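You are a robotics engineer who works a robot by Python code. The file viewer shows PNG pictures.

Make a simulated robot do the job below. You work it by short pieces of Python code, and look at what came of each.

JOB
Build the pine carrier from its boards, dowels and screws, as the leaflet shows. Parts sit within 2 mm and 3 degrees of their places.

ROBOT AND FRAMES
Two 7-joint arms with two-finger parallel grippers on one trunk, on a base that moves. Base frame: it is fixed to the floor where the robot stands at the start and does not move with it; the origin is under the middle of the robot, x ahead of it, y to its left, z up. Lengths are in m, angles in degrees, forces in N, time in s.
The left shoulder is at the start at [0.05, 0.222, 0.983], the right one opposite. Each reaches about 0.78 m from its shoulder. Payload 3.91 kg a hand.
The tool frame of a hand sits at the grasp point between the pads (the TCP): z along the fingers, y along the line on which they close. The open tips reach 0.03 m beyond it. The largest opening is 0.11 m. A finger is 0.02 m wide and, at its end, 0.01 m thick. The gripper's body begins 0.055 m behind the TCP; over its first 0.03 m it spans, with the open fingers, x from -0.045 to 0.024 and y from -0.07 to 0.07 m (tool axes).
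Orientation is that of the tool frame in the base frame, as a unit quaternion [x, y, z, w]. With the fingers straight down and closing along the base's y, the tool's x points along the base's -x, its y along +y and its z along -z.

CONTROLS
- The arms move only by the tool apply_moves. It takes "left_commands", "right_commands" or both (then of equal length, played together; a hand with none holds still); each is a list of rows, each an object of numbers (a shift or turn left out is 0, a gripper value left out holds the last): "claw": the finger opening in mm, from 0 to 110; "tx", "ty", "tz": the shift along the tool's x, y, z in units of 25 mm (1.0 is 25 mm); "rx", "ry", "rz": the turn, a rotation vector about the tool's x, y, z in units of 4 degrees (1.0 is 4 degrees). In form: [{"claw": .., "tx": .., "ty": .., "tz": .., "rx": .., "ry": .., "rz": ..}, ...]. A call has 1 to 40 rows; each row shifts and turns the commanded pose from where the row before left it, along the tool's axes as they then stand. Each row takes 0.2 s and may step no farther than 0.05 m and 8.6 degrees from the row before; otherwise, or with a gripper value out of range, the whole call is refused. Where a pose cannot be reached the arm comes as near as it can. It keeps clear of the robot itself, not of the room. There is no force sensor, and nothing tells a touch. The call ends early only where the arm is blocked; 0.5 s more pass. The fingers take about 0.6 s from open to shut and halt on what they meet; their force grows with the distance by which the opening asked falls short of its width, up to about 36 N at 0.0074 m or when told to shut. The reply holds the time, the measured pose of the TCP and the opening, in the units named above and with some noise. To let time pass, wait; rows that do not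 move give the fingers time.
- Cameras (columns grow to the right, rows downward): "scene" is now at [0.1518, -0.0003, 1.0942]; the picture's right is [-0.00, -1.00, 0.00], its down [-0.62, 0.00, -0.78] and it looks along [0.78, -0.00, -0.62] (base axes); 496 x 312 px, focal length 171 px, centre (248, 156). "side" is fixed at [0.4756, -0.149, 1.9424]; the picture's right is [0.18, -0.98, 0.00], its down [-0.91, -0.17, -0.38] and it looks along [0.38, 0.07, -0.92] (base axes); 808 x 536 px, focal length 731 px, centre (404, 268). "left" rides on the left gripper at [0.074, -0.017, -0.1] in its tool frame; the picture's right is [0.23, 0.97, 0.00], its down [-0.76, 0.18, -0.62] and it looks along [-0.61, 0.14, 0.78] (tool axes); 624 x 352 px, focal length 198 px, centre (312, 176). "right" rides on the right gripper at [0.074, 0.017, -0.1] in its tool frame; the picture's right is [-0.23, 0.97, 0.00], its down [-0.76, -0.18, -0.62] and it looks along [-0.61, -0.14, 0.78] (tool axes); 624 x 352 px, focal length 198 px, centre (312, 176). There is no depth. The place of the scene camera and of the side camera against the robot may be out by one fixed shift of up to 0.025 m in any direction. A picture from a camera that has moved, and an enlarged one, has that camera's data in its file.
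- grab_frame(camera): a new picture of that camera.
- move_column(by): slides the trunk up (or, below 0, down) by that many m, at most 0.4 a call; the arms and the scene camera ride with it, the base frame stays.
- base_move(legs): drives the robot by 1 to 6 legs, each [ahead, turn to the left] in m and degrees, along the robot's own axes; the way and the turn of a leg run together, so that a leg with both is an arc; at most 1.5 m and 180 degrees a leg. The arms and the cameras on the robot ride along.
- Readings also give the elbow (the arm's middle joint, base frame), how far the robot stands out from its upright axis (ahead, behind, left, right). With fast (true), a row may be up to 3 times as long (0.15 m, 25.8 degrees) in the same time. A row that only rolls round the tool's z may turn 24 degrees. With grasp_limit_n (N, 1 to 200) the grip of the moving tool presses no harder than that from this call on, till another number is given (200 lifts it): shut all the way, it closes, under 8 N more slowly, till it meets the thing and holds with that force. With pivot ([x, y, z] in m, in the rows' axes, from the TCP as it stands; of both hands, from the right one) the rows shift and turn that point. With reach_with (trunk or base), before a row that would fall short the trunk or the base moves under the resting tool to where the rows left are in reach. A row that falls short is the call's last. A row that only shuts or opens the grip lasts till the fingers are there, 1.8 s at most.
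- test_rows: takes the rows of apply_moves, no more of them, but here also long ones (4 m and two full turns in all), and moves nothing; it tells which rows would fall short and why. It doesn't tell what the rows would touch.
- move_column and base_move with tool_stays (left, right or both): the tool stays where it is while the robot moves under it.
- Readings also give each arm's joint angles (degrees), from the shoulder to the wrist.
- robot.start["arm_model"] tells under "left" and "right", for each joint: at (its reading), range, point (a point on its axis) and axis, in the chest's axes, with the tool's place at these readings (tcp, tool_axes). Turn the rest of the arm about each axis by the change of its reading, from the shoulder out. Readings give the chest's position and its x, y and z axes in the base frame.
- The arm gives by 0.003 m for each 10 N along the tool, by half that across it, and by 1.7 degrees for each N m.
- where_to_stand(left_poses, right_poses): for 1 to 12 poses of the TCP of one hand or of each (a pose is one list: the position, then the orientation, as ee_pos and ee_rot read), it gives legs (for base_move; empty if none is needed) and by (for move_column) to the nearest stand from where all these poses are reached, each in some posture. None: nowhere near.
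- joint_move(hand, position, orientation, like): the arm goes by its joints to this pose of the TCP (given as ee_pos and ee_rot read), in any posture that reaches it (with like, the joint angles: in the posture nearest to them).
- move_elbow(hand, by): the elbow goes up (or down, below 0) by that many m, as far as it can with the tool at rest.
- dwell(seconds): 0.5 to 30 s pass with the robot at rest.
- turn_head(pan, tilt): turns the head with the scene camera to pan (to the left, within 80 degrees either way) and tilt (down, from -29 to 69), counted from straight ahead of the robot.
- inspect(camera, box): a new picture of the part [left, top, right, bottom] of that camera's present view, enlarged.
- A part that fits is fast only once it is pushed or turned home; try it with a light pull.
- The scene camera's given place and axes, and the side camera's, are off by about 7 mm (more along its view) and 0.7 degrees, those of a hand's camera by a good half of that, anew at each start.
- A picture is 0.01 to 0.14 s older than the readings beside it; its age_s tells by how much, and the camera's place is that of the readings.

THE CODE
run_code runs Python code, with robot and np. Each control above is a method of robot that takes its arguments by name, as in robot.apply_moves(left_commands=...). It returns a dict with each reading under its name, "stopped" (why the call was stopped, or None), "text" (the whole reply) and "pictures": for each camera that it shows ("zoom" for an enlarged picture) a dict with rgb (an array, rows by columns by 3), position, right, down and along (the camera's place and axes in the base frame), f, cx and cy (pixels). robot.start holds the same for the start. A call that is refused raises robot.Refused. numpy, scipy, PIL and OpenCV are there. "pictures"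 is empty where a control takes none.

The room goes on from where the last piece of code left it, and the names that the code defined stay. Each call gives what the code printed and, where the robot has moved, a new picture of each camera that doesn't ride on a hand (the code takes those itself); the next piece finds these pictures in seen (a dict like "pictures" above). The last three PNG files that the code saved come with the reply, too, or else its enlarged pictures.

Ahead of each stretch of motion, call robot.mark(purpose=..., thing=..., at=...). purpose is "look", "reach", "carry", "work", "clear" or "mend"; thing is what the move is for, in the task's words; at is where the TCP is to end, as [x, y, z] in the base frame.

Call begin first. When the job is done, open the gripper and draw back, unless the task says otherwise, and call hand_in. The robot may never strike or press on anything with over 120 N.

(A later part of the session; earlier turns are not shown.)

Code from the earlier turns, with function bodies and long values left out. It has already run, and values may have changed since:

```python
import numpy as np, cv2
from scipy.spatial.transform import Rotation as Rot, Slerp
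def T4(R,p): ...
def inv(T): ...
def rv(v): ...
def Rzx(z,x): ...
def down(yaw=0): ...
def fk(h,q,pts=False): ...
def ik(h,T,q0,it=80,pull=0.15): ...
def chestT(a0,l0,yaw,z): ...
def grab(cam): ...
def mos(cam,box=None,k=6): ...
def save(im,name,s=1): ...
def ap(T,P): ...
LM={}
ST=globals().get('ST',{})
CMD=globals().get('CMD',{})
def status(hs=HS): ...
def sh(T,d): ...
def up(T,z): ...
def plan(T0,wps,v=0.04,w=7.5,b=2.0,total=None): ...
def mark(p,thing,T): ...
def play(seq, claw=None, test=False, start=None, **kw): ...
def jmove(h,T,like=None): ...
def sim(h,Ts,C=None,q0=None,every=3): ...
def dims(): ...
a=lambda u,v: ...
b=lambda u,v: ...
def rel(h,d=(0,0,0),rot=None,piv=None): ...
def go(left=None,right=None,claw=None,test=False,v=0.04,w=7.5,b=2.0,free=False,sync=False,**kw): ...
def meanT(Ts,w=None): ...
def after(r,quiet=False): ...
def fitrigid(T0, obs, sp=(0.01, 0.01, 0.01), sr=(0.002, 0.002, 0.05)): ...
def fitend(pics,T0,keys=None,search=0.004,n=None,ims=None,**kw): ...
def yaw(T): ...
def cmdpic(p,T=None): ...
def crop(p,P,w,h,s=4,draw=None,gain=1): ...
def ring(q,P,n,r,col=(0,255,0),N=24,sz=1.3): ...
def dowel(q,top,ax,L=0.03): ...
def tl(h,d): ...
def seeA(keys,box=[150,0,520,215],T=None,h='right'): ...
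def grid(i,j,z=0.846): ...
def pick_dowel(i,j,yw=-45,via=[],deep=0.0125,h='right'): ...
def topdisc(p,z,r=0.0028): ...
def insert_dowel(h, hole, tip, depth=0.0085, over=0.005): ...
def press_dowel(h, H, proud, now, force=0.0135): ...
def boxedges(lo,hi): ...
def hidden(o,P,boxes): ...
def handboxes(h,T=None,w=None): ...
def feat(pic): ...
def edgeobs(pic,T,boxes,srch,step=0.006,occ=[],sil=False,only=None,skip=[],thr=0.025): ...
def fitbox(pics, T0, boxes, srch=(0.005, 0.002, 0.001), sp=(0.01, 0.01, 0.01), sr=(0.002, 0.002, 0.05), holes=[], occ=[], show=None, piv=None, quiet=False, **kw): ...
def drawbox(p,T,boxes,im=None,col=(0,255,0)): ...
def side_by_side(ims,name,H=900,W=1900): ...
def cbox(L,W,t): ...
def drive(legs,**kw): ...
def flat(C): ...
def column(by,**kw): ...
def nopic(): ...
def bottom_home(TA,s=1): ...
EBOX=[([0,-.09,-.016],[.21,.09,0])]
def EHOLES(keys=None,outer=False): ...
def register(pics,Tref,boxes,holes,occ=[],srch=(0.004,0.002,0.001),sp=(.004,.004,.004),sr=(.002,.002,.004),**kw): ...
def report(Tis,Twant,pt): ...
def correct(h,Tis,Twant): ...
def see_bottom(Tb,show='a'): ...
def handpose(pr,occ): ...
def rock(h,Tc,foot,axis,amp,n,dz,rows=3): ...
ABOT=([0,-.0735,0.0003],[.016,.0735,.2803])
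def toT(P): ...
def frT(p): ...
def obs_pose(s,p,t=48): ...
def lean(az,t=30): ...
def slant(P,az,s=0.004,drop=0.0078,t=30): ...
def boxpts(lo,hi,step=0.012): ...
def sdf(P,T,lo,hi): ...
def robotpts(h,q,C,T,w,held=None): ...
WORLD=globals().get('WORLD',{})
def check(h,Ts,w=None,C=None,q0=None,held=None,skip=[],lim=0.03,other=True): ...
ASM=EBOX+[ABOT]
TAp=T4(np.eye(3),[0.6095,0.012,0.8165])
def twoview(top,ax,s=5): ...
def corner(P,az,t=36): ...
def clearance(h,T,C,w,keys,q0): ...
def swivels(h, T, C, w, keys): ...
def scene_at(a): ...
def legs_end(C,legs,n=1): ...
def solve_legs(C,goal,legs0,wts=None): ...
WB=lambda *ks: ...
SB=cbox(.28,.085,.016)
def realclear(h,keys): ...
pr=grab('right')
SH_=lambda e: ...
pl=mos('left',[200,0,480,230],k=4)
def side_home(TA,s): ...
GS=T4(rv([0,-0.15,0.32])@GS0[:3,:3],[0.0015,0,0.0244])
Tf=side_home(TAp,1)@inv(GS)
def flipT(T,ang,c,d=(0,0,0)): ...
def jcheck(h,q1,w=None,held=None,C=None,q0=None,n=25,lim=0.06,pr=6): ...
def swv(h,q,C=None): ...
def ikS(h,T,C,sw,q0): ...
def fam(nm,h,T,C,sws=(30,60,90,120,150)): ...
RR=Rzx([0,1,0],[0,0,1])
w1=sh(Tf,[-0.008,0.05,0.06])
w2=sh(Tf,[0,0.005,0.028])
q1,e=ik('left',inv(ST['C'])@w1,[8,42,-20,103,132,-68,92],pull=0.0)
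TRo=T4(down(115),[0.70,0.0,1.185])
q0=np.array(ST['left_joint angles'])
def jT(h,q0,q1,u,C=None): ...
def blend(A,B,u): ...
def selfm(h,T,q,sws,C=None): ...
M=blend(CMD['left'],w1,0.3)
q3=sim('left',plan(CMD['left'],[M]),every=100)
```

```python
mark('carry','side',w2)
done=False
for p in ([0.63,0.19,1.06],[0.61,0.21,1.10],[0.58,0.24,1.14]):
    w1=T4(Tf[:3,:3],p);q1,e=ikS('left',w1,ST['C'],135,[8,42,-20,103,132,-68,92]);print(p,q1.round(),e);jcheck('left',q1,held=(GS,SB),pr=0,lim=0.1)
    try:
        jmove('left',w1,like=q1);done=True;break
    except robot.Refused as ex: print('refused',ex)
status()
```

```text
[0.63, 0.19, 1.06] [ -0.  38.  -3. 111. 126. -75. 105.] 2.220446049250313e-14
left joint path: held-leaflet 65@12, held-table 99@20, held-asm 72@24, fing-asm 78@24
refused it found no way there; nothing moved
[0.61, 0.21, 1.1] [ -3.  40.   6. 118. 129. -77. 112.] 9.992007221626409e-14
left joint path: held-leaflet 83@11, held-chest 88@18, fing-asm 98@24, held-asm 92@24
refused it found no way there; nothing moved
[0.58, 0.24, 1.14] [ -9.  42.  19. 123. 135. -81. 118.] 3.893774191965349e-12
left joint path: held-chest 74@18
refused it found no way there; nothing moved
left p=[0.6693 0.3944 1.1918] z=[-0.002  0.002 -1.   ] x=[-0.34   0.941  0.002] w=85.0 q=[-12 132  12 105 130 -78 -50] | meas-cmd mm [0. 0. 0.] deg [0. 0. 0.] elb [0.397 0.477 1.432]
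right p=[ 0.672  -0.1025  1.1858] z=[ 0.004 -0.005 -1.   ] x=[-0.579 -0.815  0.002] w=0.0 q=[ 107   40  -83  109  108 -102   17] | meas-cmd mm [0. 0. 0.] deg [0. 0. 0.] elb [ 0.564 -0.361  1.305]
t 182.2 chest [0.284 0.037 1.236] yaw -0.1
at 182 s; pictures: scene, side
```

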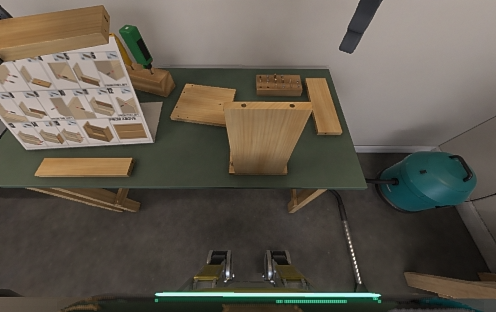

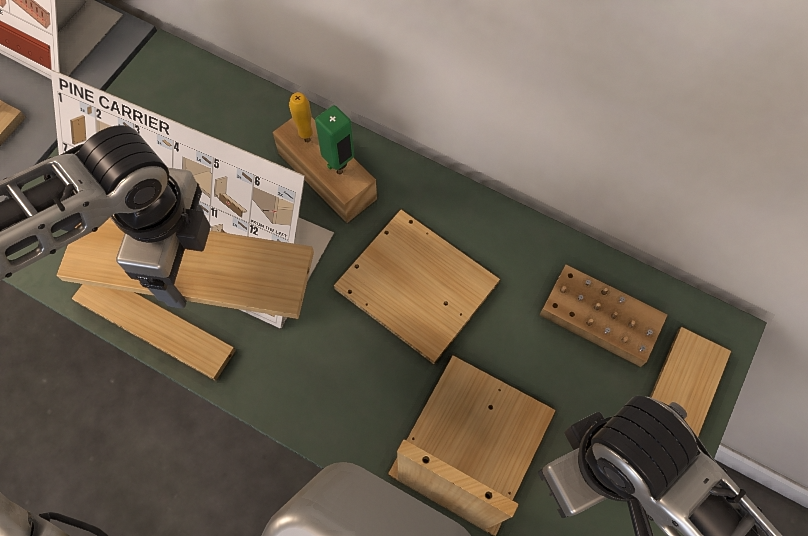

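```python
cands=[]
for u,p in ((1,[0.62,0.31,1.15]),(0.6,[0.62,0.32,1.13]),(0.3,[0.62,0.32,1.13]),(0,[0.63,0.33,1.13])):
    w1=blend(CMD['left'],Tf,u);w1[:3,3]=p
    for sw in (95,110,125):
        q1,e=ikS('left',w1,ST['C'],sw,[8,62,-20,103,132,-68,42]);print(u,p,sw,q1.round(),'%.2f'%e)
        if e<0.01: jcheck('left',q1,held=(GS,SB),pr=12,lim=0.12);cands.append((u,sw,w1,q1))
nopic()
```

```text
1 [0.62, 0.31, 1.15] 95 [-14.  74.  10. 106. 164. -77.  90.] 0.44
1 [0.62, 0.31, 1.15] 110 [ -9.  66.  12. 106. 156. -80.  98.] 0.00
   0 [0.669 0.395 1.192] z [-0.  0. -1.] x [-0.34  0.94  0.  ]
   12 [0.639 0.351 1.146] z [-0.03 -0.7  -0.71] x [-0.98 -0.13  0.17]
   24 [0.62 0.31 1.15] z [ 0. -1.  0.] x [0.01 0.   1.  ]
left joint path: held-leaflet 98@11
1 [0.62, 0.31, 1.15] 125 [ -4.  55.  16. 106. 146. -86. 109.] 0.00
   0 [0.669 0.395 1.192] z [-0.  0. -1.] x [-0.34  0.94  0.  ]
   12 [0.64  0.359 1.15 ] z [ 0.01 -0.71 -0.71] x [-0.97 -0.18  0.16]
   24 [0.62 0.31 1.15] z [ 0. -1.  0.] x [0.01 0.   1.  ]
left joint path: held-leaflet 99@11
0.6 [0.62, 0.32, 1.13] 95 [  72.   69.  -73.   90.  149. -109.   42.] 0.00
   0 [0.669 0.395 1.192] z [-0.  0. -1.] x [-0.34  0.94  0.  ]
   12 [0.598 0.443 1.139] z [-0.09 -0.64 -0.76] x [-0.99  0.13  0.01]
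   24 [0.62 0.32 1.13] z [-0.59 -0.69 -0.4 ] x [-0.69  0.18  0.7 ]
left joint path: held-leaflet 116@18
0.6 [0.62, 0.32, 1.13] 110 [  52.   64.  -43.   90.  142. -115.   51.] 0.09
0.6 [0.62, 0.32, 1.13] 125 [  47.   62.  -37.   91.  141. -115.   53.] 1.27
0.3 [0.62, 0.32, 1.13] 95 [  92.   66.  -83.  102.  126. -112.   11.] 0.00
   0 [0.669 0.395 1.192] z [-0.  0. -1.] x [-0.34  0.94  0.  ]
   12 [0.593 0.442 1.128] z [-0.1  -0.49 -0.87] x [-0.88  0.45 -0.15]
   24 [0.62 0.32 1.13] z [-0.51 -0.27 -0.82] x [-0.75  0.6   0.27]
left joint path: 
0.3 [0.62, 0.32, 1.13] 110 [  81.   65.  -69.  102.  124. -115.   14.] 0.89
0.3 [0.62, 0.32, 1.13] 125 [  78.   65.  -66.  103.  123. -115.   15.] 2.26
0 [0.63, 0.33, 1.13] 95 [ 102.   73.  -86.  123.  102. -101.  -19.] 0.00
   0 [0.669 0.395 1.192] z [-0.  0. -1.] x [-0.34  0.94  0.  ]
   12 [0.593 0.443 1.129] z [ 0.02 -0.26 -0.97] x [-0.63  0.75 -0.21]
   24 [0.63 0.33 1.13] z [-0.  0. -1.] x [-0.34  0.94  0.  ]
left joint path: held-asm 100@24
0 [0.63, 0.33, 1.13] 110 [  67.   67.  -45.  123.   96. -115.  -17.] 0.00
   0 [0.669 0.395 1.192] z [-0.  0. -1.] x [-0.34  0.94  0.  ]
   12 [0.595 0.438 1.137] z [-0.05 -0.17 -0.98] x [-0.57  0.82 -0.11]
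   24 [0.63 0.33 1.13] z [-0.  0. -1.] x [-0.34  0.94  0.  ]
left joint path: held-asm 100@24
0 [0.63, 0.33, 1.13] 125 [  65.   67.  -42.  123.   95. -115.  -17.] 1.38
at 182 s; pictures: none, as the robot has not moved
```

```python
w1=T4(Tf[:3,:3],[0.62,0.31,1.15]);q1,e=ikS('left',w1,ST['C'],132,[-4,55,16,106,146,-86,109]);print(q1.round(),e)
sim('left',plan(w1,[sh(Tf,[0,0.04,0.05]),(w2,0.015)]),q0=q1)
mark('carry','side',w2)
try: jmove('left',w1,like=q1)
except robot.Refused as ex: print('refused',ex)
status()
```

```text
[ -1.  49.  18. 106. 142. -89. 114.] 7.771561172376096e-14
   0 [ -0.  46.  18. 107. 139. -90. 115.] err 0.000 elb [0.35 0.48 1.04]
   3 [  1.  38.   6. 108. 128. -84. 108.] err 0.000 elb [0.36 0.44 1.  ]
   6 [  3.  29.  -7. 102. 118. -78. 100.] err 0.000 elb [0.37 0.4  0.98]
   9 [  4.  25. -12. 100. 114. -75.  98.] err 0.000 elb [0.37 0.38 0.97]
   10 [  4.  25. -12.  99. 114. -75.  97.] err 0.000 elb [0.37 0.38 0.97]
refused it found no way there; nothing moved
left p=[0.6693 0.3944 1.1918] z=[-0.002  0.002 -1.   ] x=[-0.34   0.941  0.002] w=85.0 q=[-12 132  12 105 130 -78 -50] | meas-cmd mm [0. 0. 0.] deg [0. 0. 0.] elb [0.397 0.477 1.432]
right p=[ 0.672  -0.1025  1.1858] z=[ 0.004 -0.005 -1.   ] x=[-0.579 -0.815  0.002] w=0.0 q=[ 107   40  -83  109  108 -102   17] | meas-cmd mm [0. 0. 0.] deg [0. 0. 0.] elb [ 0.564 -0.361  1.305]
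t 182.2 chest [0.284 0.037 1.236] yaw -0.1
at 182 s; pictures: scene, side
```

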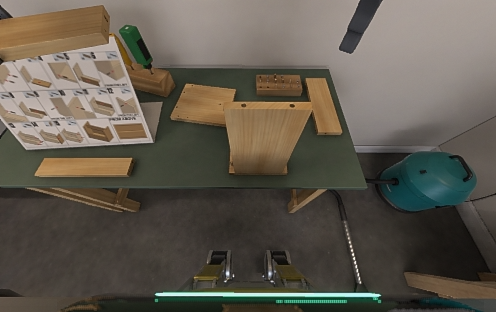

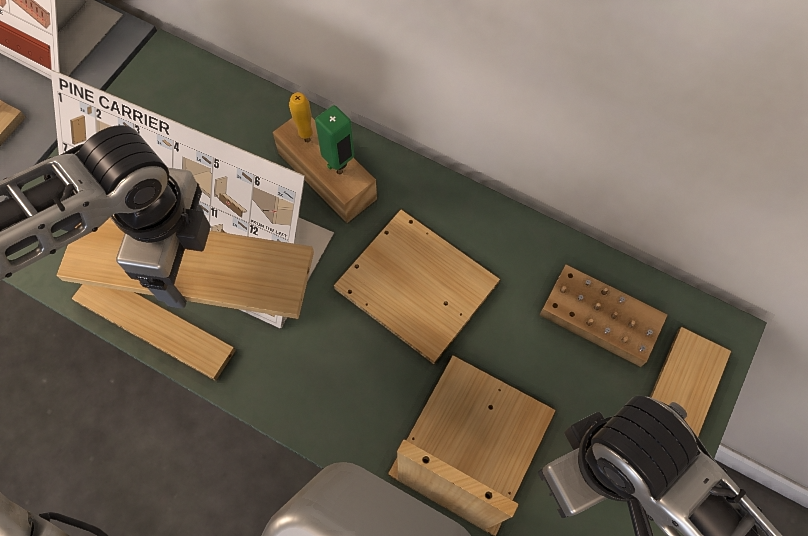

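```python
mark('carry','side',w2)
for u,p,sw,g in ((0.3,[0.62,0.32,1.13],97,[92,66,-83,102,126,-112,11]),(0,[0.63,0.33,1.13],100,[90,70,-70,123,100,-105,-18])):
    w1=blend(CMD['left'],Tf,u);w1[:3,3]=p;q1,e=ikS('left',w1,ST['C'],sw,g);print(u,q1.round(),e)
    sim('left',plan(w1,[sh(Tf,[0,0.04,0.05]),(w2,0.015)]),q0=q1,every=5)
    try: jmove('left',w1,like=q1);break
    except robot.Refused as ex: print('refused',ex)
status()
```

```text
0.3 [  88.   66.  -79.  102.  125. -113.   12.] 6.8414145253964334e-15
   0 [  94.   66.  -86.  101.  128. -111.   12.] err 0.000 elb [0.48 0.52 1.25]
   5 [  79.   62.  -84.   93.  141. -102.   32.] err 0.000 elb [0.49 0.51 1.21]
   10 [ 43.  56. -51.  92. 143. -91.  59.] err 0.000 elb [0.46 0.5  1.11]
   15 [  9.  38. -16.  99. 127. -77.  91.] err 0.000 elb [0.39 0.44 1.  ]
   20 [  4.  26. -13.  99. 114. -74.  97.] err 0.000 elb [0.37 0.38 0.97]
refused it found no way there; nothing moved
0 [  88.   72.  -70.  123.  100. -106.  -18.] 4.440892098500626e-14
   0 [  95.   72.  -78.  122.  102. -104.  -17.] err 0.000 elb [0.45 0.54 1.25]
   5 [ 101.   61.  -96.  106.  120. -101.    4.] err 0.000 elb [0.49 0.51 1.26]
   10 [  82.   57.  -87.   93.  135. -100.   25.] err 0.000 elb [0.51 0.5  1.21]
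   15 [ 51.  54. -60.  89. 141. -93.  52.] err 0.000 elb [0.49 0.49 1.13]
   20 [ 15.  42. -23.  96. 130. -81.  84.] err 0.000 elb [0.41 0.45 1.02]
   25 [  4.  27. -13. 100. 115. -74.  97.] err 0.000 elb [0.37 0.39 0.97]
   26 [  4.  26. -13.  99. 114. -74.  97.] err 0.000 elb [0.37 0.38 0.97]
left p=[0.6295 0.331  1.1295] z=[-0.004  0.003 -1.   ] x=[-0.344  0.939  0.004] w=85.0 q=[  85   72  -67  123   99 -107  -17] | meas-cmd mm [-0.45  1.02 -0.49] deg [0.06 0.09 0.29] elb [0.447 0.534 1.236]
right p=[ 0.6721 -0.1022  1.1858] z=[ 0.004 -0.005 -1.   ] x=[-0.579 -0.815  0.002] w=0.0 q=[ 107   40  -83  109  108 -102   17] | meas-cmd mm [ 0.03  0.33 -0.01] deg [-0.  0.  0.] elb [ 0.564 -0.361  1.305]
t 185.9 chest [0.284 0.038 1.236] yaw -0.1
at 186 s; pictures: scene, side
```

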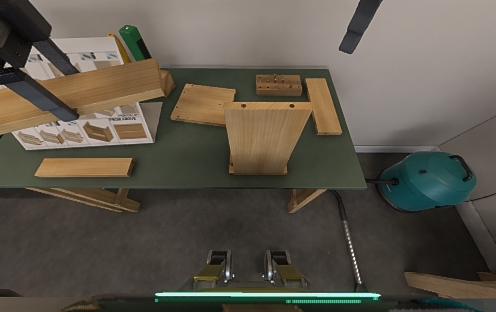

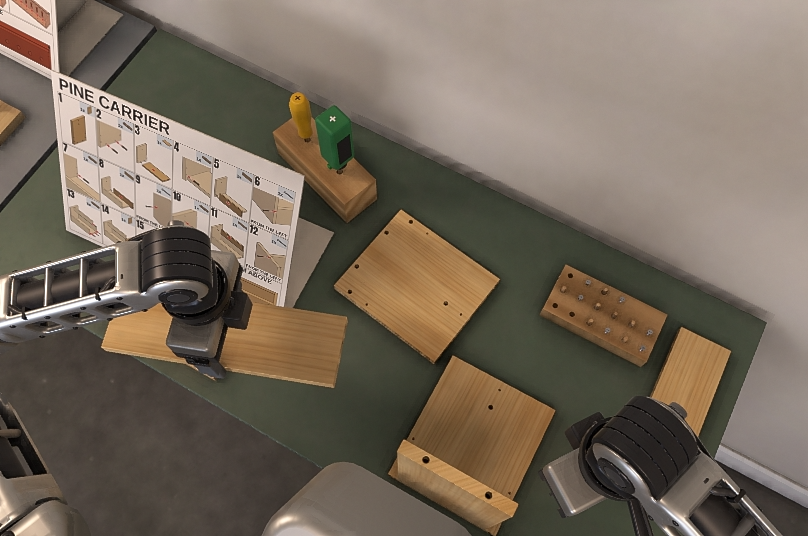

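```python
W=[sh(Tf,[0,0.05,0.055]),(w2,0.014)]
check('left',plan(CMD['left'],W,w=8),held=(GS,SB),lim=0.06)
r=go(left=W,right=[TRo],w=8,test=True)
if 'short' not in r['text']:
    mark('carry','side',w2);go(left=W,right=[TRo],w=8);status()
    pl=grab('left');pr=grab('right');side_by_side([pl,pr],'c',H=500)
```

```text
left 27 rows, end q [  4.  25. -13.  99. 114. -74.  97.] limit margin 10 err 0.000 | held-asm 6@26, fing-asm 8@26, held-table 44@26
27 rows: every row is in reach
left p=[0.6522 0.1233 0.9823] z=[ 0.002 -1.    -0.001] x=[ 0.007 -0.001  1.   ] w=85.0 q=[ 23  50 -51  99 149 -51  75] | meas-cmd mm [ 0.16 -0.1  -0.63] deg [0.18 0.05 0.14] elb [0.426 0.478 1.055]
right p=[0.6994 0.0006 1.1854] z=[ 0.001 -0.004 -1.   ] x=[ 0.423 -0.906  0.004] w=0.0 q=[ 105   20  -83   93  105 -101  -40] | meas-cmd mm [-0.64  0.62  0.38] deg [-0.22 -0.04  0.03] elb [ 0.612 -0.267  1.315]
t 192.3 chest [0.284 0.037 1.236] yaw -0.1
at 192 s; pictures: scene, side, c.png
```

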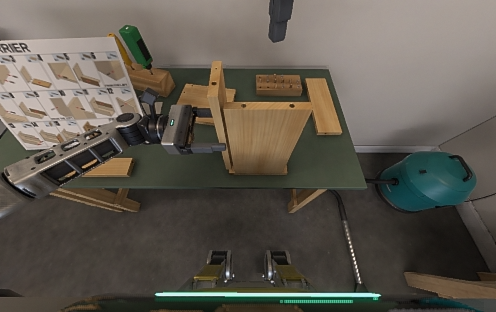

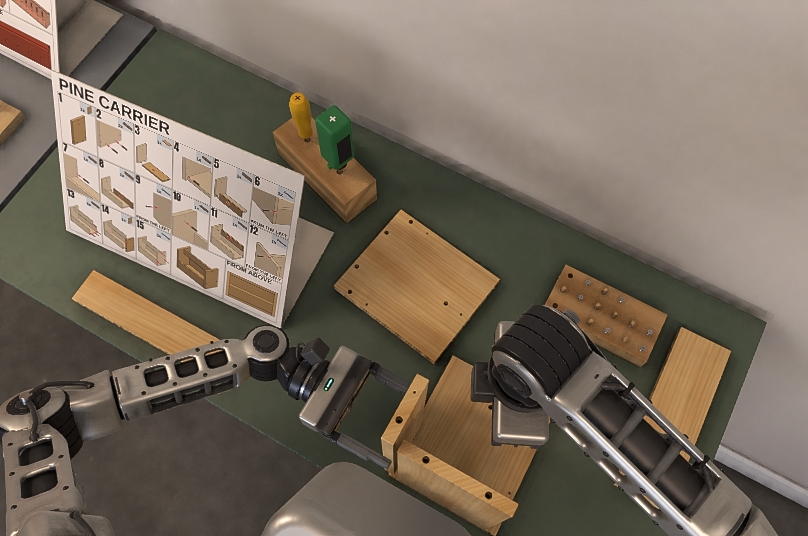

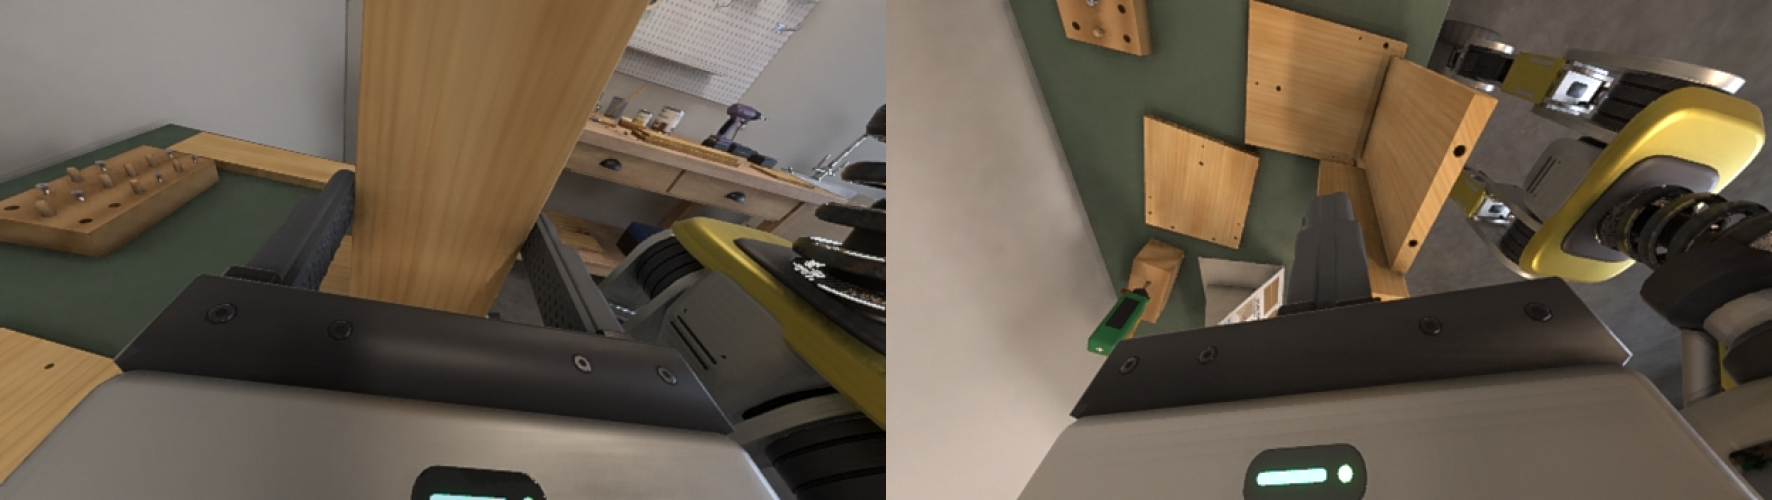

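```python
BTH=[([.008,s*.04,.2803],[0,0,1],.004) for s in(1,-1)]
pr=mos('right',[245,0,440,215]);pc=mos('scene',[200,52,320,182]);ps=mos('side',[372,350,545,536])
Ts1=CMD['left']@GS
def grow(T,bx,m=.003): return [(T,np.array(lo)-m,np.array(hi)+m) for lo,hi in bx]
occH=handboxes('left')+handboxes('right')
armR=[(ST['right'],[-.05,-.075,-.26],[.11,.075,-.05])]
register([pr],TAp,ASM,EHOLES(['s-','ss-','hd','hs','ss+'])+BTH,occ=occH+grow(Ts1,SB),sr=(.006,.006,.006),show='a')
register([pc,ps],TAp,ASM,EHOLES(['ss+'])+BTH,occ=occH+armR+grow(Ts1,SB),sr=(.002,.002,.004),show='b')
Ts1=fitbox([pr,pc,ps],Ts1,SB,holes=SH_(1),occ=occH+grow(TAp,ASM,.001),srch=(0.004,0.002,0.001),sp=(.004,.004,.004),sr=(.01,.01,.01),show='c')
report(Ts1,side_home(TAp,1),[-.14,-.0145,0]);report(Ts1,side_home(TAp,1),[.14,-.0145,0])
```

```text
box p [0.6102 0.0098 0.8155] shift mm [ 0.66 -2.24 -0.98] rot [-0.06 -0.06 -0.19] sd [0.04 0.04 0.12] [0.01 0.02 0.02] holes 7
    0y-z+:0.16(36) 0y+z+:0.27(23) 0x-z+:-0.09(27) 0x+z+:0.22(54) 0y-z-:-0.14(2) 0x+z-:0.22(24) 0x-y-:-0.12(46) 0x+y-:0.01(41) 0x+y+:0.38(43)
box p [0.6095 0.012  0.8151] shift mm [ 0.02  0.03 -1.37] rot [-0.   -0.02  0.04] sd [0.12 0.12 0.19] [0.03 0.03 0.07] holes 2
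    0y-z+:0.43(7) 0y+z+:0.15(3) 0x-z-:0.17(54) 0x-z+:0.05(54) 0x-y-:-0.12(47) 0x-y+:-0.08(48) 0x+z+:0.12(24)
box p [0.6097 0.0119 0.8128] shift mm [ 0.16 -0.05 -3.67] rot [ 0.08  0.02 -0.03] sd [0.06 0.1  0.54] [0.02 0.01 0.03] holes 2
    0y-z+:0.75(15) 0y+z+:0.18(16) 0x-z-:0.01(51) 0x-z+:0.04(52) 0x-y+:-0.17(48) 0x+z+:0.13(24) 0x-y-:-0.11(44)
box p [0.6524 0.0995 0.9834] shift mm [ 0.35  0.55 -1.05] rot [0.32 0.07 0.28] sd [0.06 0.04 0.08] [0.02 0.03 0.04] holes 4
    0y+z-:-0.37(16) 0y+z+:-0.09(12) 0x-z-:-0.11(12) 0x-y+:0.06(2) 1y-z-:0.13(46) 1y-z+:-0.27(38) 1y+z-:0.41(15) 1x-z-:0.10(5) 1x+z-:-0.03(14) 1x+z+:-0.31(14) 1x-y-:-0.20(2) 1x+y-:-0.33(2) 1x+y+:0.04(2) 2y-z-:0.02(46) 2y-z+:-0.15(22) 2y+z-:-0.07(43) 2x-z-:0.12(6) 2x+z-:0.27(14) 2x+z+:0.09(14) 2x-y-:-0.11(2) 2x+y-:0.20(2) 2x+y+:0.04(2)
off at point mm [ 0.18  6.25 26.97] rot deg [0.32 0.07 0.28]
off at point mm [ 0.53  4.7  26.96] rot deg [0.32 0.07 0.28]
at 192 s; pictures: a.png, b.png, c.png
```

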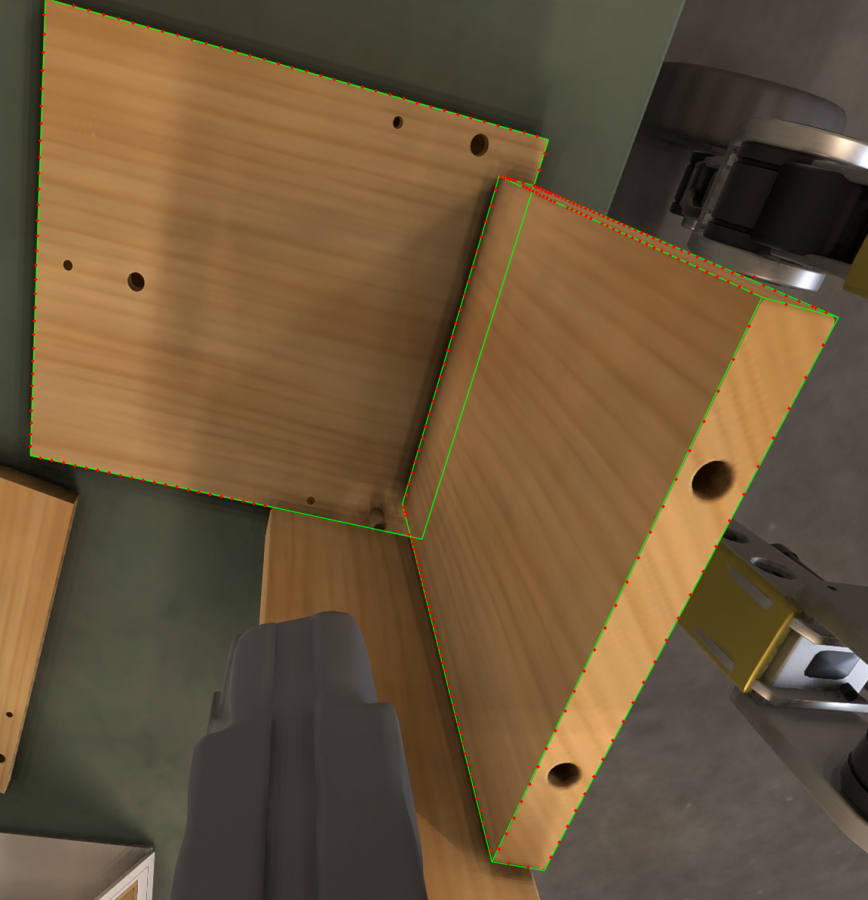

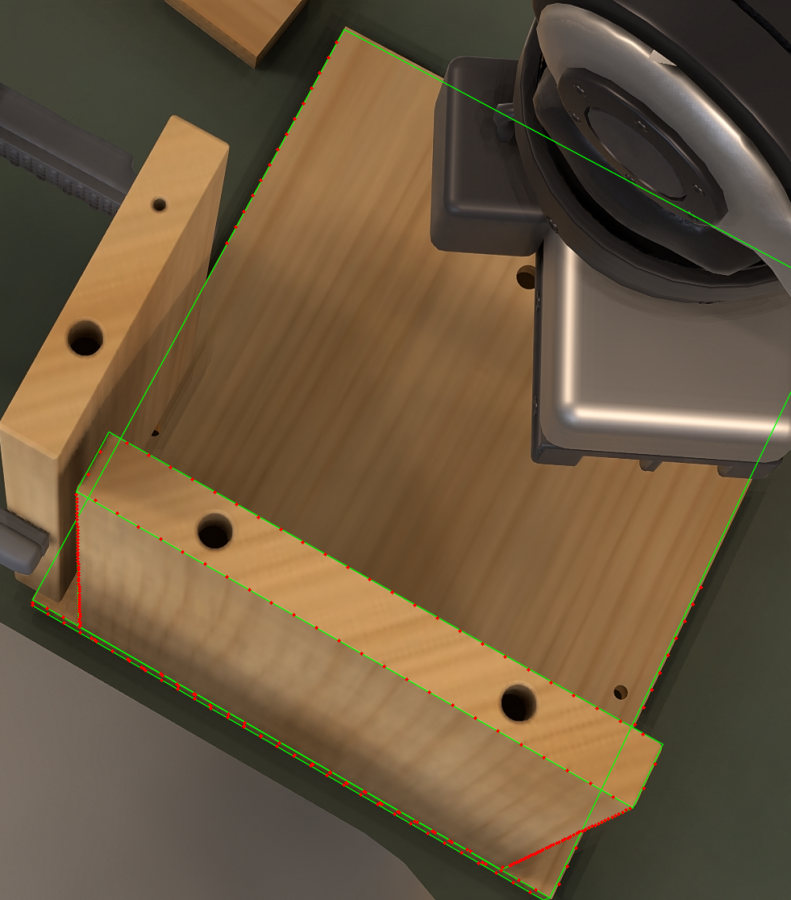

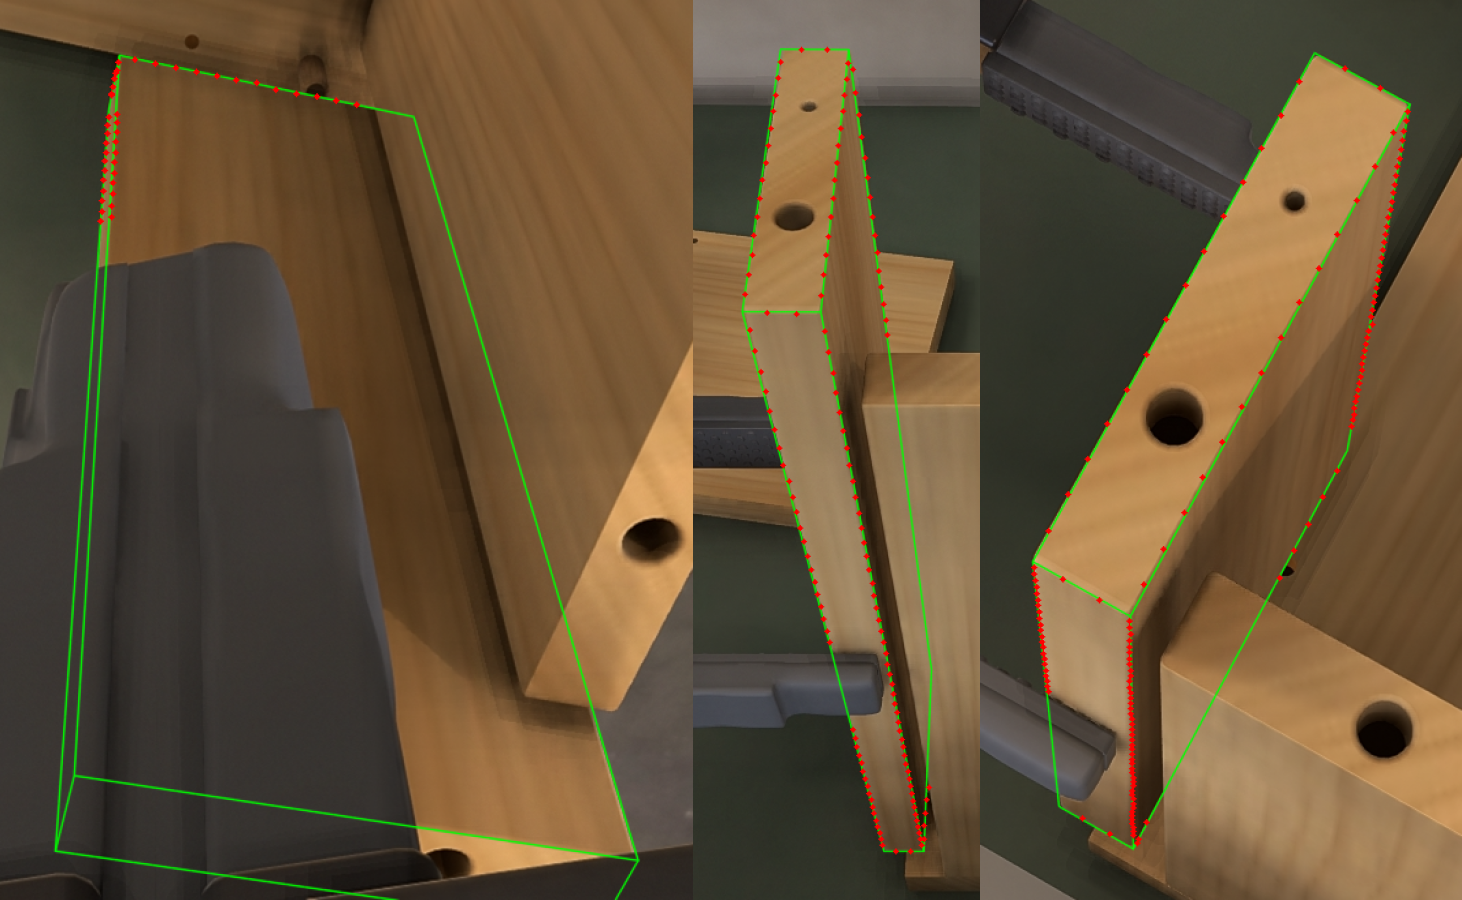

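```python
Thome=correct('left',Ts1,side_home(TAp,1));GS=inv(CMD['left'])@Ts1
mark('carry','side',Thome)
go(left=[(up(Thome,0.0225),0.004),(up(Thome,0.0205),0.002),(up(Thome,0.010),0.004)],b=1.5);status(['left'])
def see_side(T0,s,boxR=[290,80,390,200],show='c',hand=None):
    global pr,pc,ps
    pr=mos('right',[245,0,440,215]);pc=mos('scene',[200,52,320,182]);ps=mos('side',[372,350,545,536])
    occH=handboxes('left')+handboxes('right');armR=[(ST['right'],[-.05,-.075,-.26],[.11,.075,-.05])]
    register([pr],TAp,ASM,EHOLES(['s-','ss-','hd','hs'])+BTH,occ=occH+grow(T0,SB),sr=(.006,.006,.006),quiet=True)
    register([pc,ps],TAp,ASM,BTH,occ=occH+armR+grow(T0,SB),sr=(.002,.002,.004),quiet=True)
    T=fitbox([pr,pc,ps],T0,SB,holes=SH_(1),occ=occH+grow(TAp,ASM,.001),srch=(0.004,0.002,0.001),sp=(.004,.004,.004),sr=(.01,.01,.01),show=show)
    report(T,side_home(TAp,s),[-.14,-.0145,0]);report(T,side_home(TAp,s),[.14,-.0145,0]);return T
Ts1=see_side(up(CMD['left']@GS,0.003),1)
```

```text
left p=[0.6524 0.1189 0.9685] z=[-0.005 -1.     0.01 ] x=[0.006 0.01  1.   ] w=85.0 q=[ 20  46 -48  96 146 -54  75] | meas-cmd mm [0.6  1.1  2.69] deg [-0.13  0.11 -0.  ] elb [0.423 0.464 1.041]
t 194.1 chest [0.284 0.038 1.236] yaw -0.1
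box p [0.6522 0.0946 0.9705] shift mm [0.25 0.58 0.97] rot [-0.31  0.06 -0.35] sd [0.06 0.05 0.12] [0.02 0.03 0.05] holes 3
    0y+z-:0.10(17) 0y+z+:-0.08(15) 0x-z-:-0.28(11) 0x-y+:-0.05(2) 1y-z-:0.30(32) 1y-z+:-0.17(38) 1y+z-:0.11(13) 1x+z-:0.22(14) 1x+z+:-0.10(13) 1x-y-:-0.32(2) 1x+y-:-0.31(2) 1x+y+:-0.15(2) 2y-z-:-0.25(17) 2y-z+:-0.61(22) 2y+z-:-0.08(30) 2x-z-:-0.01(5) 2x+z-:0.18(14) 2x+z+:-0.12(14) 2x-y-:0.04(2) 2x+y-:-0.07(2) 2x+y+:-0.14(2)
off at point mm [ 0.11 -0.09 13.99] rot deg [-0.31  0.06 -0.35]
off at point mm [ 0.39  1.42 13.98] rot deg [-0.31  0.06 -0.35]
at 194 s; pictures: scene, side, c.png
```

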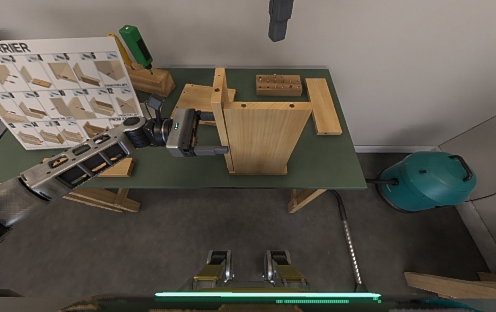

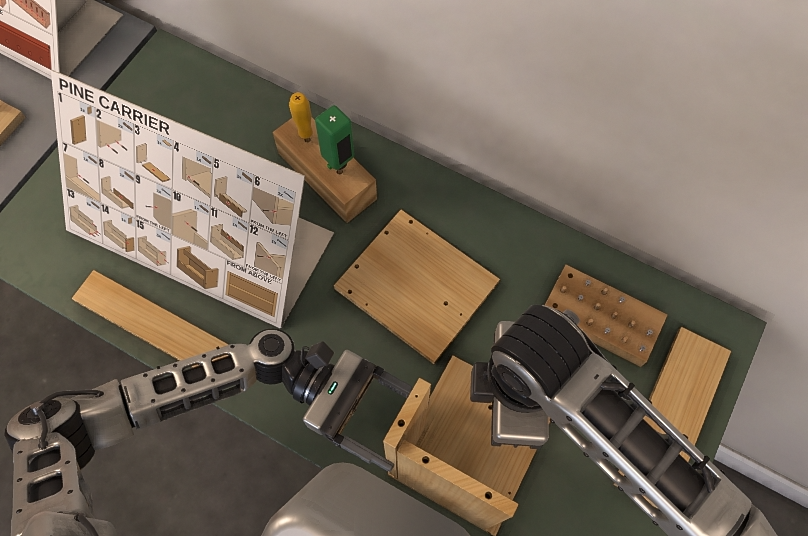

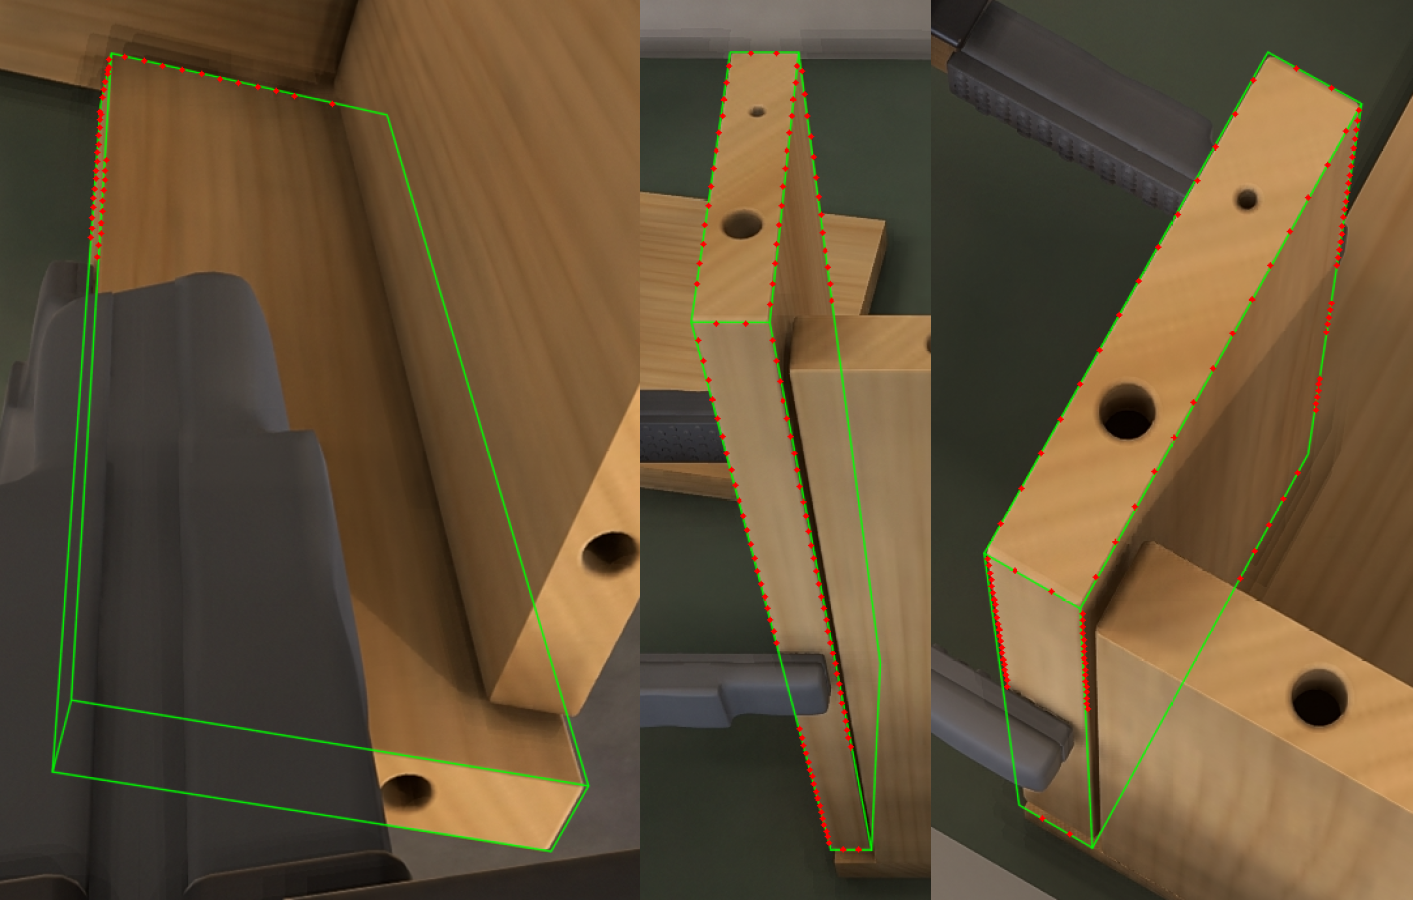

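```python
Pt=ap(TAp,[.031,.082,.28])+[0.0005,-0.001,0]
TRp=T4(down(90),Pt+[0,0,0.03])
check('right',plan(CMD['right'],[up(TRp,0.045),(up(TRp,0.018),0.012)]),lim=0.04)
mark('work','side',TRp)
go(right=[up(TRp,0.045),(up(TRp,0.018),0.012)],w=8)
dR=np.linspace(0.018,-0.019,9)[1:];dL=np.clip(np.interp(dR,[-0.019,0.010,0.018],[-0.001,0.011,0.010]),-0.001,0.011)
play({'right':[up(TRp,d) for d in dR]+[up(TRp,dR[-1])],'left':[up(Thome,d) for d in dL]});status()
pc=mos('scene',[200,52,320,182]);save(pc,'a')
```

```text
right 8 rows, end q [110.   6. -92.  95. 110. -88.  -2.] limit margin 19 err 0.000 | fing-asm 19@7
left p=[0.6505 0.1189 0.9555] z=[-0.003 -1.     0.014] x=[0.002 0.014 1.   ] w=85.0 q=[ 19  45 -48  94 146 -55  73] | meas-cmd mm [-1.21  1.02  0.64] deg [-0.31 -0.15  0.09] elb [0.42  0.463 1.032]
right p=[0.6398 0.0933 1.1257] z=[ 0.006  0.004 -1.   ] x=[-0.001 -1.    -0.004] w=0.0 q=[104   6 -89  96 103 -91   1] | meas-cmd mm [-1.16  0.25 18.25] deg [ 0.21 -0.35 -0.04] elb [ 0.624 -0.198  1.307]
t 197.8 chest [0.282 0.038 1.236] yaw -0.1
at 198 s; pictures: scene, side, a.png
```

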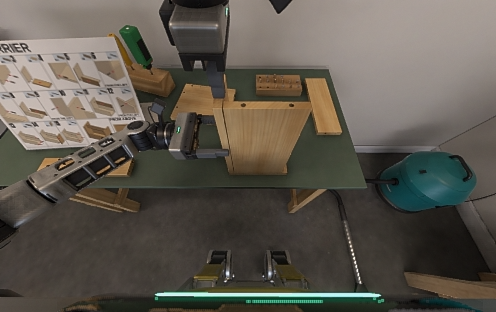

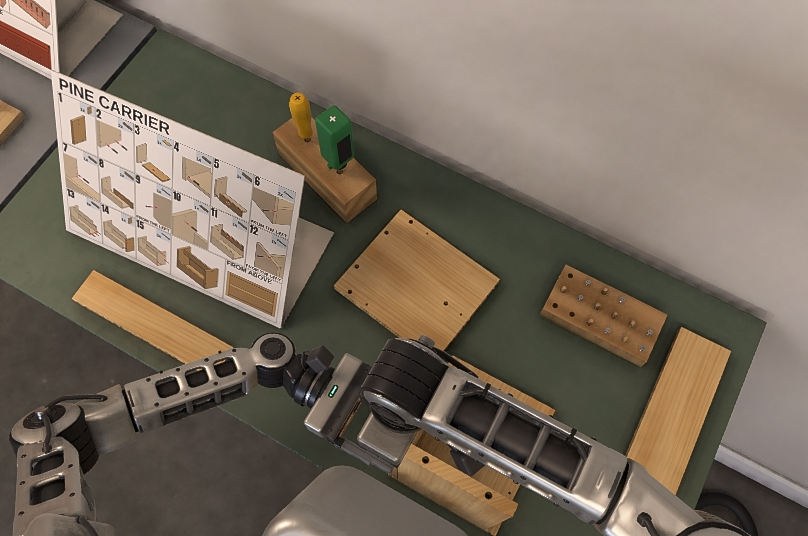

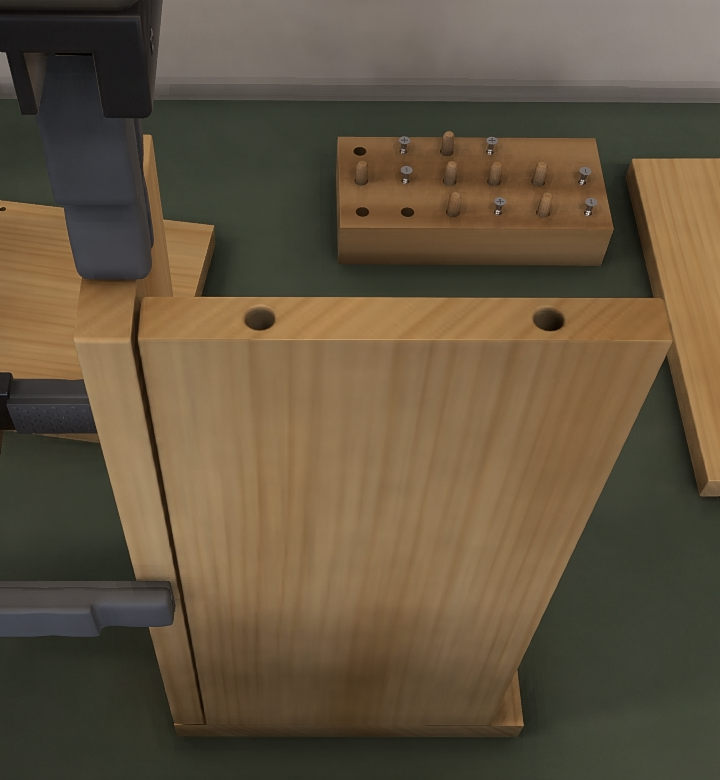

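```python
AS1=([0,.074,.0003],[.085,.09,.2803]);AS2=([0,-.09,.0003],[.085,-.074,.2803]);AHD=([.152,-.009,.0003],[.21,.009,.2803])
ASM=EBOX+[ABOT,AS1];WORLD['asm']=(TAp,ASM)
ZT=0.8007
def flipped(ab,l): return T4(rv([0,180,0]),[ab,l,ZT+.2803])
def upright(ab,l): return T4(np.eye(3),[ab,l,0.8165])
print({k:LM[k].round(4) for k in LM if k[0]=='S'})
def tiltR(yw,t): return down(yw)@rv([0,-t,0])   # fingers lean toward tool -x (ahead)
for ab,l in((0.7875,0.012),(0.7875,0.025)):
  WORLD['fl']=(flipped(ab,l),ASM)
  for a0,l0,z in((0.41,0.037,1.236),(0.435,0.037,1.236),(0.435,0.037,1.29)):
    C=chestT(a0,l0,0,z)
    for P,t in(([1.0,-.036,.836],0),([1.0,-.036,.836],15),([1.03,-.036,.836],15),([1.03,-.036,.836],25),([.97,-.096,.836],0),([1.03,-.096,.836],15)):
        R=tiltR(0,t);T=T4(R,np.array(P)-R[:,2]*0.026);print(ab,l,a0,z,P,t,swivels('right',T,C,0.02,['fl']))
del WORLD['fl'];nopic()
```

```text
{'S03': array([ 0.9714, -0.0965,  0.8394]), 'S05': array([ 0.9711, -0.1567,  0.8395]), 'S11': array([ 1.0019, -0.0364,  0.8392]), 'S15': array([ 1.0012, -0.1567,  0.8396]), 'S21': array([ 1.0318, -0.0365,  0.8395]), 'S23': array([ 1.0316, -0.0969,  0.8395])}
0.7875 0.012 0.41 1.236 [1.0, -0.036, 0.836] 0 (np.float64(0.5896244567519228), None)
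0.7875 0.012 0.41 1.236 [1.0, -0.036, 0.836] 15 (np.float64(0.541), [41, 42, 40, 27, 1, -32])
0.7875 0.012 0.41 1.236 [1.03, -0.036, 0.836] 15 (np.float64(0.568), [34, 34, 32, 22, 3, -22])
0.7875 0.012 0.41 1.236 [1.03, -0.036, 0.836] 25 (np.float64(0.541), [36, 34, 31, 17, -9, -38])
0.7875 0.012 0.41 1.236 [0.97, -0.096, 0.836] 0 (np.float64(0.549), [79, 73, 60, 42, 16, -17])
0.7875 0.012 0.41 1.236 [1.03, -0.096, 0.836] 15 (np.float64(0.556), [75, 68, 55, 35, 11, -22])
0.7875 0.012 0.435 1.236 [1.0, -0.036, 0.836] 0 (np.float64(0.567), [54, 56, 53, 41, 19, -10])
0.7875 0.012 0.435 1.236 [1.0, -0.036, 0.836] 15 (np.float64(0.519), [58, 59, 56, 40, 9, -31])
0.7875 0.012 0.435 1.236 [1.03, -0.036, 0.836] 15 (np.float64(0.546), [60, 61, 57, 43, 15, -22])
0.7875 0.012 0.435 1.236 [1.03, -0.036, 0.836] 25 (np.float64(0.519), [53, 51, 47, 30, -1, -36])
0.7875 0.012 0.435 1.236 [0.97, -0.096, 0.836] 0 (np.float64(0.526), [96, 90, 77, 57, 27, -17])
0.7875 0.012 0.435 1.236 [1.03, -0.096, 0.836] 15 (np.float64(0.533), [94, 87, 73, 53, 23, -20])
0.7875 0.012 0.435 1.29 [1.0, -0.036, 0.836] 0 (np.float64(0.5865748034138527), None)
0.7875 0.012 0.435 1.29 [1.0, -0.036, 0.836] 15 (np.float64(0.541), [53, 58, 56, 43, 17, -16])
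0.7875 0.012 0.435 1.29 [1.03, -0.036, 0.836] 15 (np.float64(0.567), [49, 54, 52, 42, 22, -3])
0.7875 0.012 0.435 1.29 [1.03, -0.036, 0.836] 25 (np.float64(0.543), [46, 48, 47, 33, 7, -26])
0.7875 0.012 0.435 1.29 [0.97, -0.096, 0.836] 0 (np.float64(0.548), [89, 87, 77, 60, 35, 1])
0.7875 0.012 0.435 1.29 [1.03, -0.096, 0.836] 15 (np.float64(0.554), [85, 82, 72, 55, 30, -2])
0.7875 0.025 0.41 1.236 [1.0, -0.036, 0.836] 0 (np.float64(0.5896244567519228), None)
0.7875 0.025 0.41 1.236 [1.0, -0.036, 0.836] 15 (np.float64(0.541), [49, 46, 40, 27, 1, -32])
0.7875 0.025 0.41 1.236 [1.03, -0.036, 0.836] 15 (np.float64(0.568), [42, 40, 33, 22, 3, -22])
0.7875 0.025 0.41 1.236 [1.03, -0.036, 0.836] 25 (np.float64(0.541), [45, 39, 31, 17, -9, -38])
0.7875 0.025 0.41 1.236 [0.97, -0.096, 0.836] 0 (np.float64(0.549), [89, 81, 67, 45, 16, -17])
0.7875 0.025 0.41 1.236 [1.03, -0.096, 0.836] 15 (np.float64(0.556), [85, 77, 62, 39, 11, -22])
0.7875 0.025 0.435 1.236 [1.0, -0.036, 0.836] 0 (np.float64(0.567), [62, 61, 54, 41, 19, -10])
0.7875 0.025 0.435 1.236 [1.0, -0.036, 0.836] 15 (np.float64(0.519), [65, 62, 56, 40, 9, -31])
0.7875 0.025 0.435 1.236 [1.03, -0.036, 0.836] 15 (np.float64(0.546), [67, 65, 58, 43, 15, -22])
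0.7875 0.025 0.435 1.236 [1.03, -0.036, 0.836] 25 (np.float64(0.519), [60, 55, 47, 30, -1, -36])
0.7875 0.025 0.435 1.236 [0.97, -0.096, 0.836] 0 (np.float64(0.526), [105, 97, 82, 58, 27, -17])
0.7875 0.025 0.435 1.236 [1.03, -0.096, 0.836] 15 (np.float64(0.533), [103, 95, 79, 55, 23, -20])
0.7875 0.025 0.435 1.29 [1.0, -0.036, 0.836] 0 (np.float64(0.5865748034138527), None)
0.7875 0.025 0.435 1.29 [1.0, -0.036, 0.836] 15 (np.float64(0.541), [59, 60, 56, 43, 17, -16])
0.7875 0.025 0.435 1.29 [1.03, -0.036, 0.836] 15 (np.float64(0.567), [56, 58, 53, 42, 22, -3])
0.7875 0.025 0.435 1.29 [1.03, -0.036, 0.836] 25 (np.float64(0.543), [53, 52, 47, 33, 7, -26])
0.7875 0.025 0.435 1.29 [0.97, -0.096, 0.836] 0 (np.float64(0.548), [98, 94, 82, 62, 35, 1])
0.7875 0.025 0.435 1.29 [1.03, -0.096, 0.836] 15 (np.float64(0.554), [94, 90, 77, 57, 30, -2])
at 198 s; pictures: none, as the robot has not moved
```

```python
TRg=T4(RR,ap(TAp,[.008,-.0535,.115])+[0.0005,-0.001,0])
Rm=Rzx([0,0.6,-0.8],[-1,0,0])
W=[(up(TRp,0.012),0.016),T4(down(75),TRp[:3,3]+[0,-0.03,0.035]),T4(Rm,[0.64,-0.14,1.13]),sh(TRg,[0,-0.085,0.02]),(sh(TRg,[0,-0.05,0]),0.02),(TRg,0.016)]
Ts=plan(CMD['right'],W,w=8.2)
check('right',Ts[4:],w=0.04,lim=0.05)
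r=go(right=W,w=8.2,test=True)
nopic()
```

```text
right 30 rows, end q [ -3.  24. -14.  96. 113. -75.  88.] limit margin 23 err 0.000 | fing-asm 11@25, body-asm 31@29
34 rows: every row is in reach
at 198 s; pictures: scene, side
```

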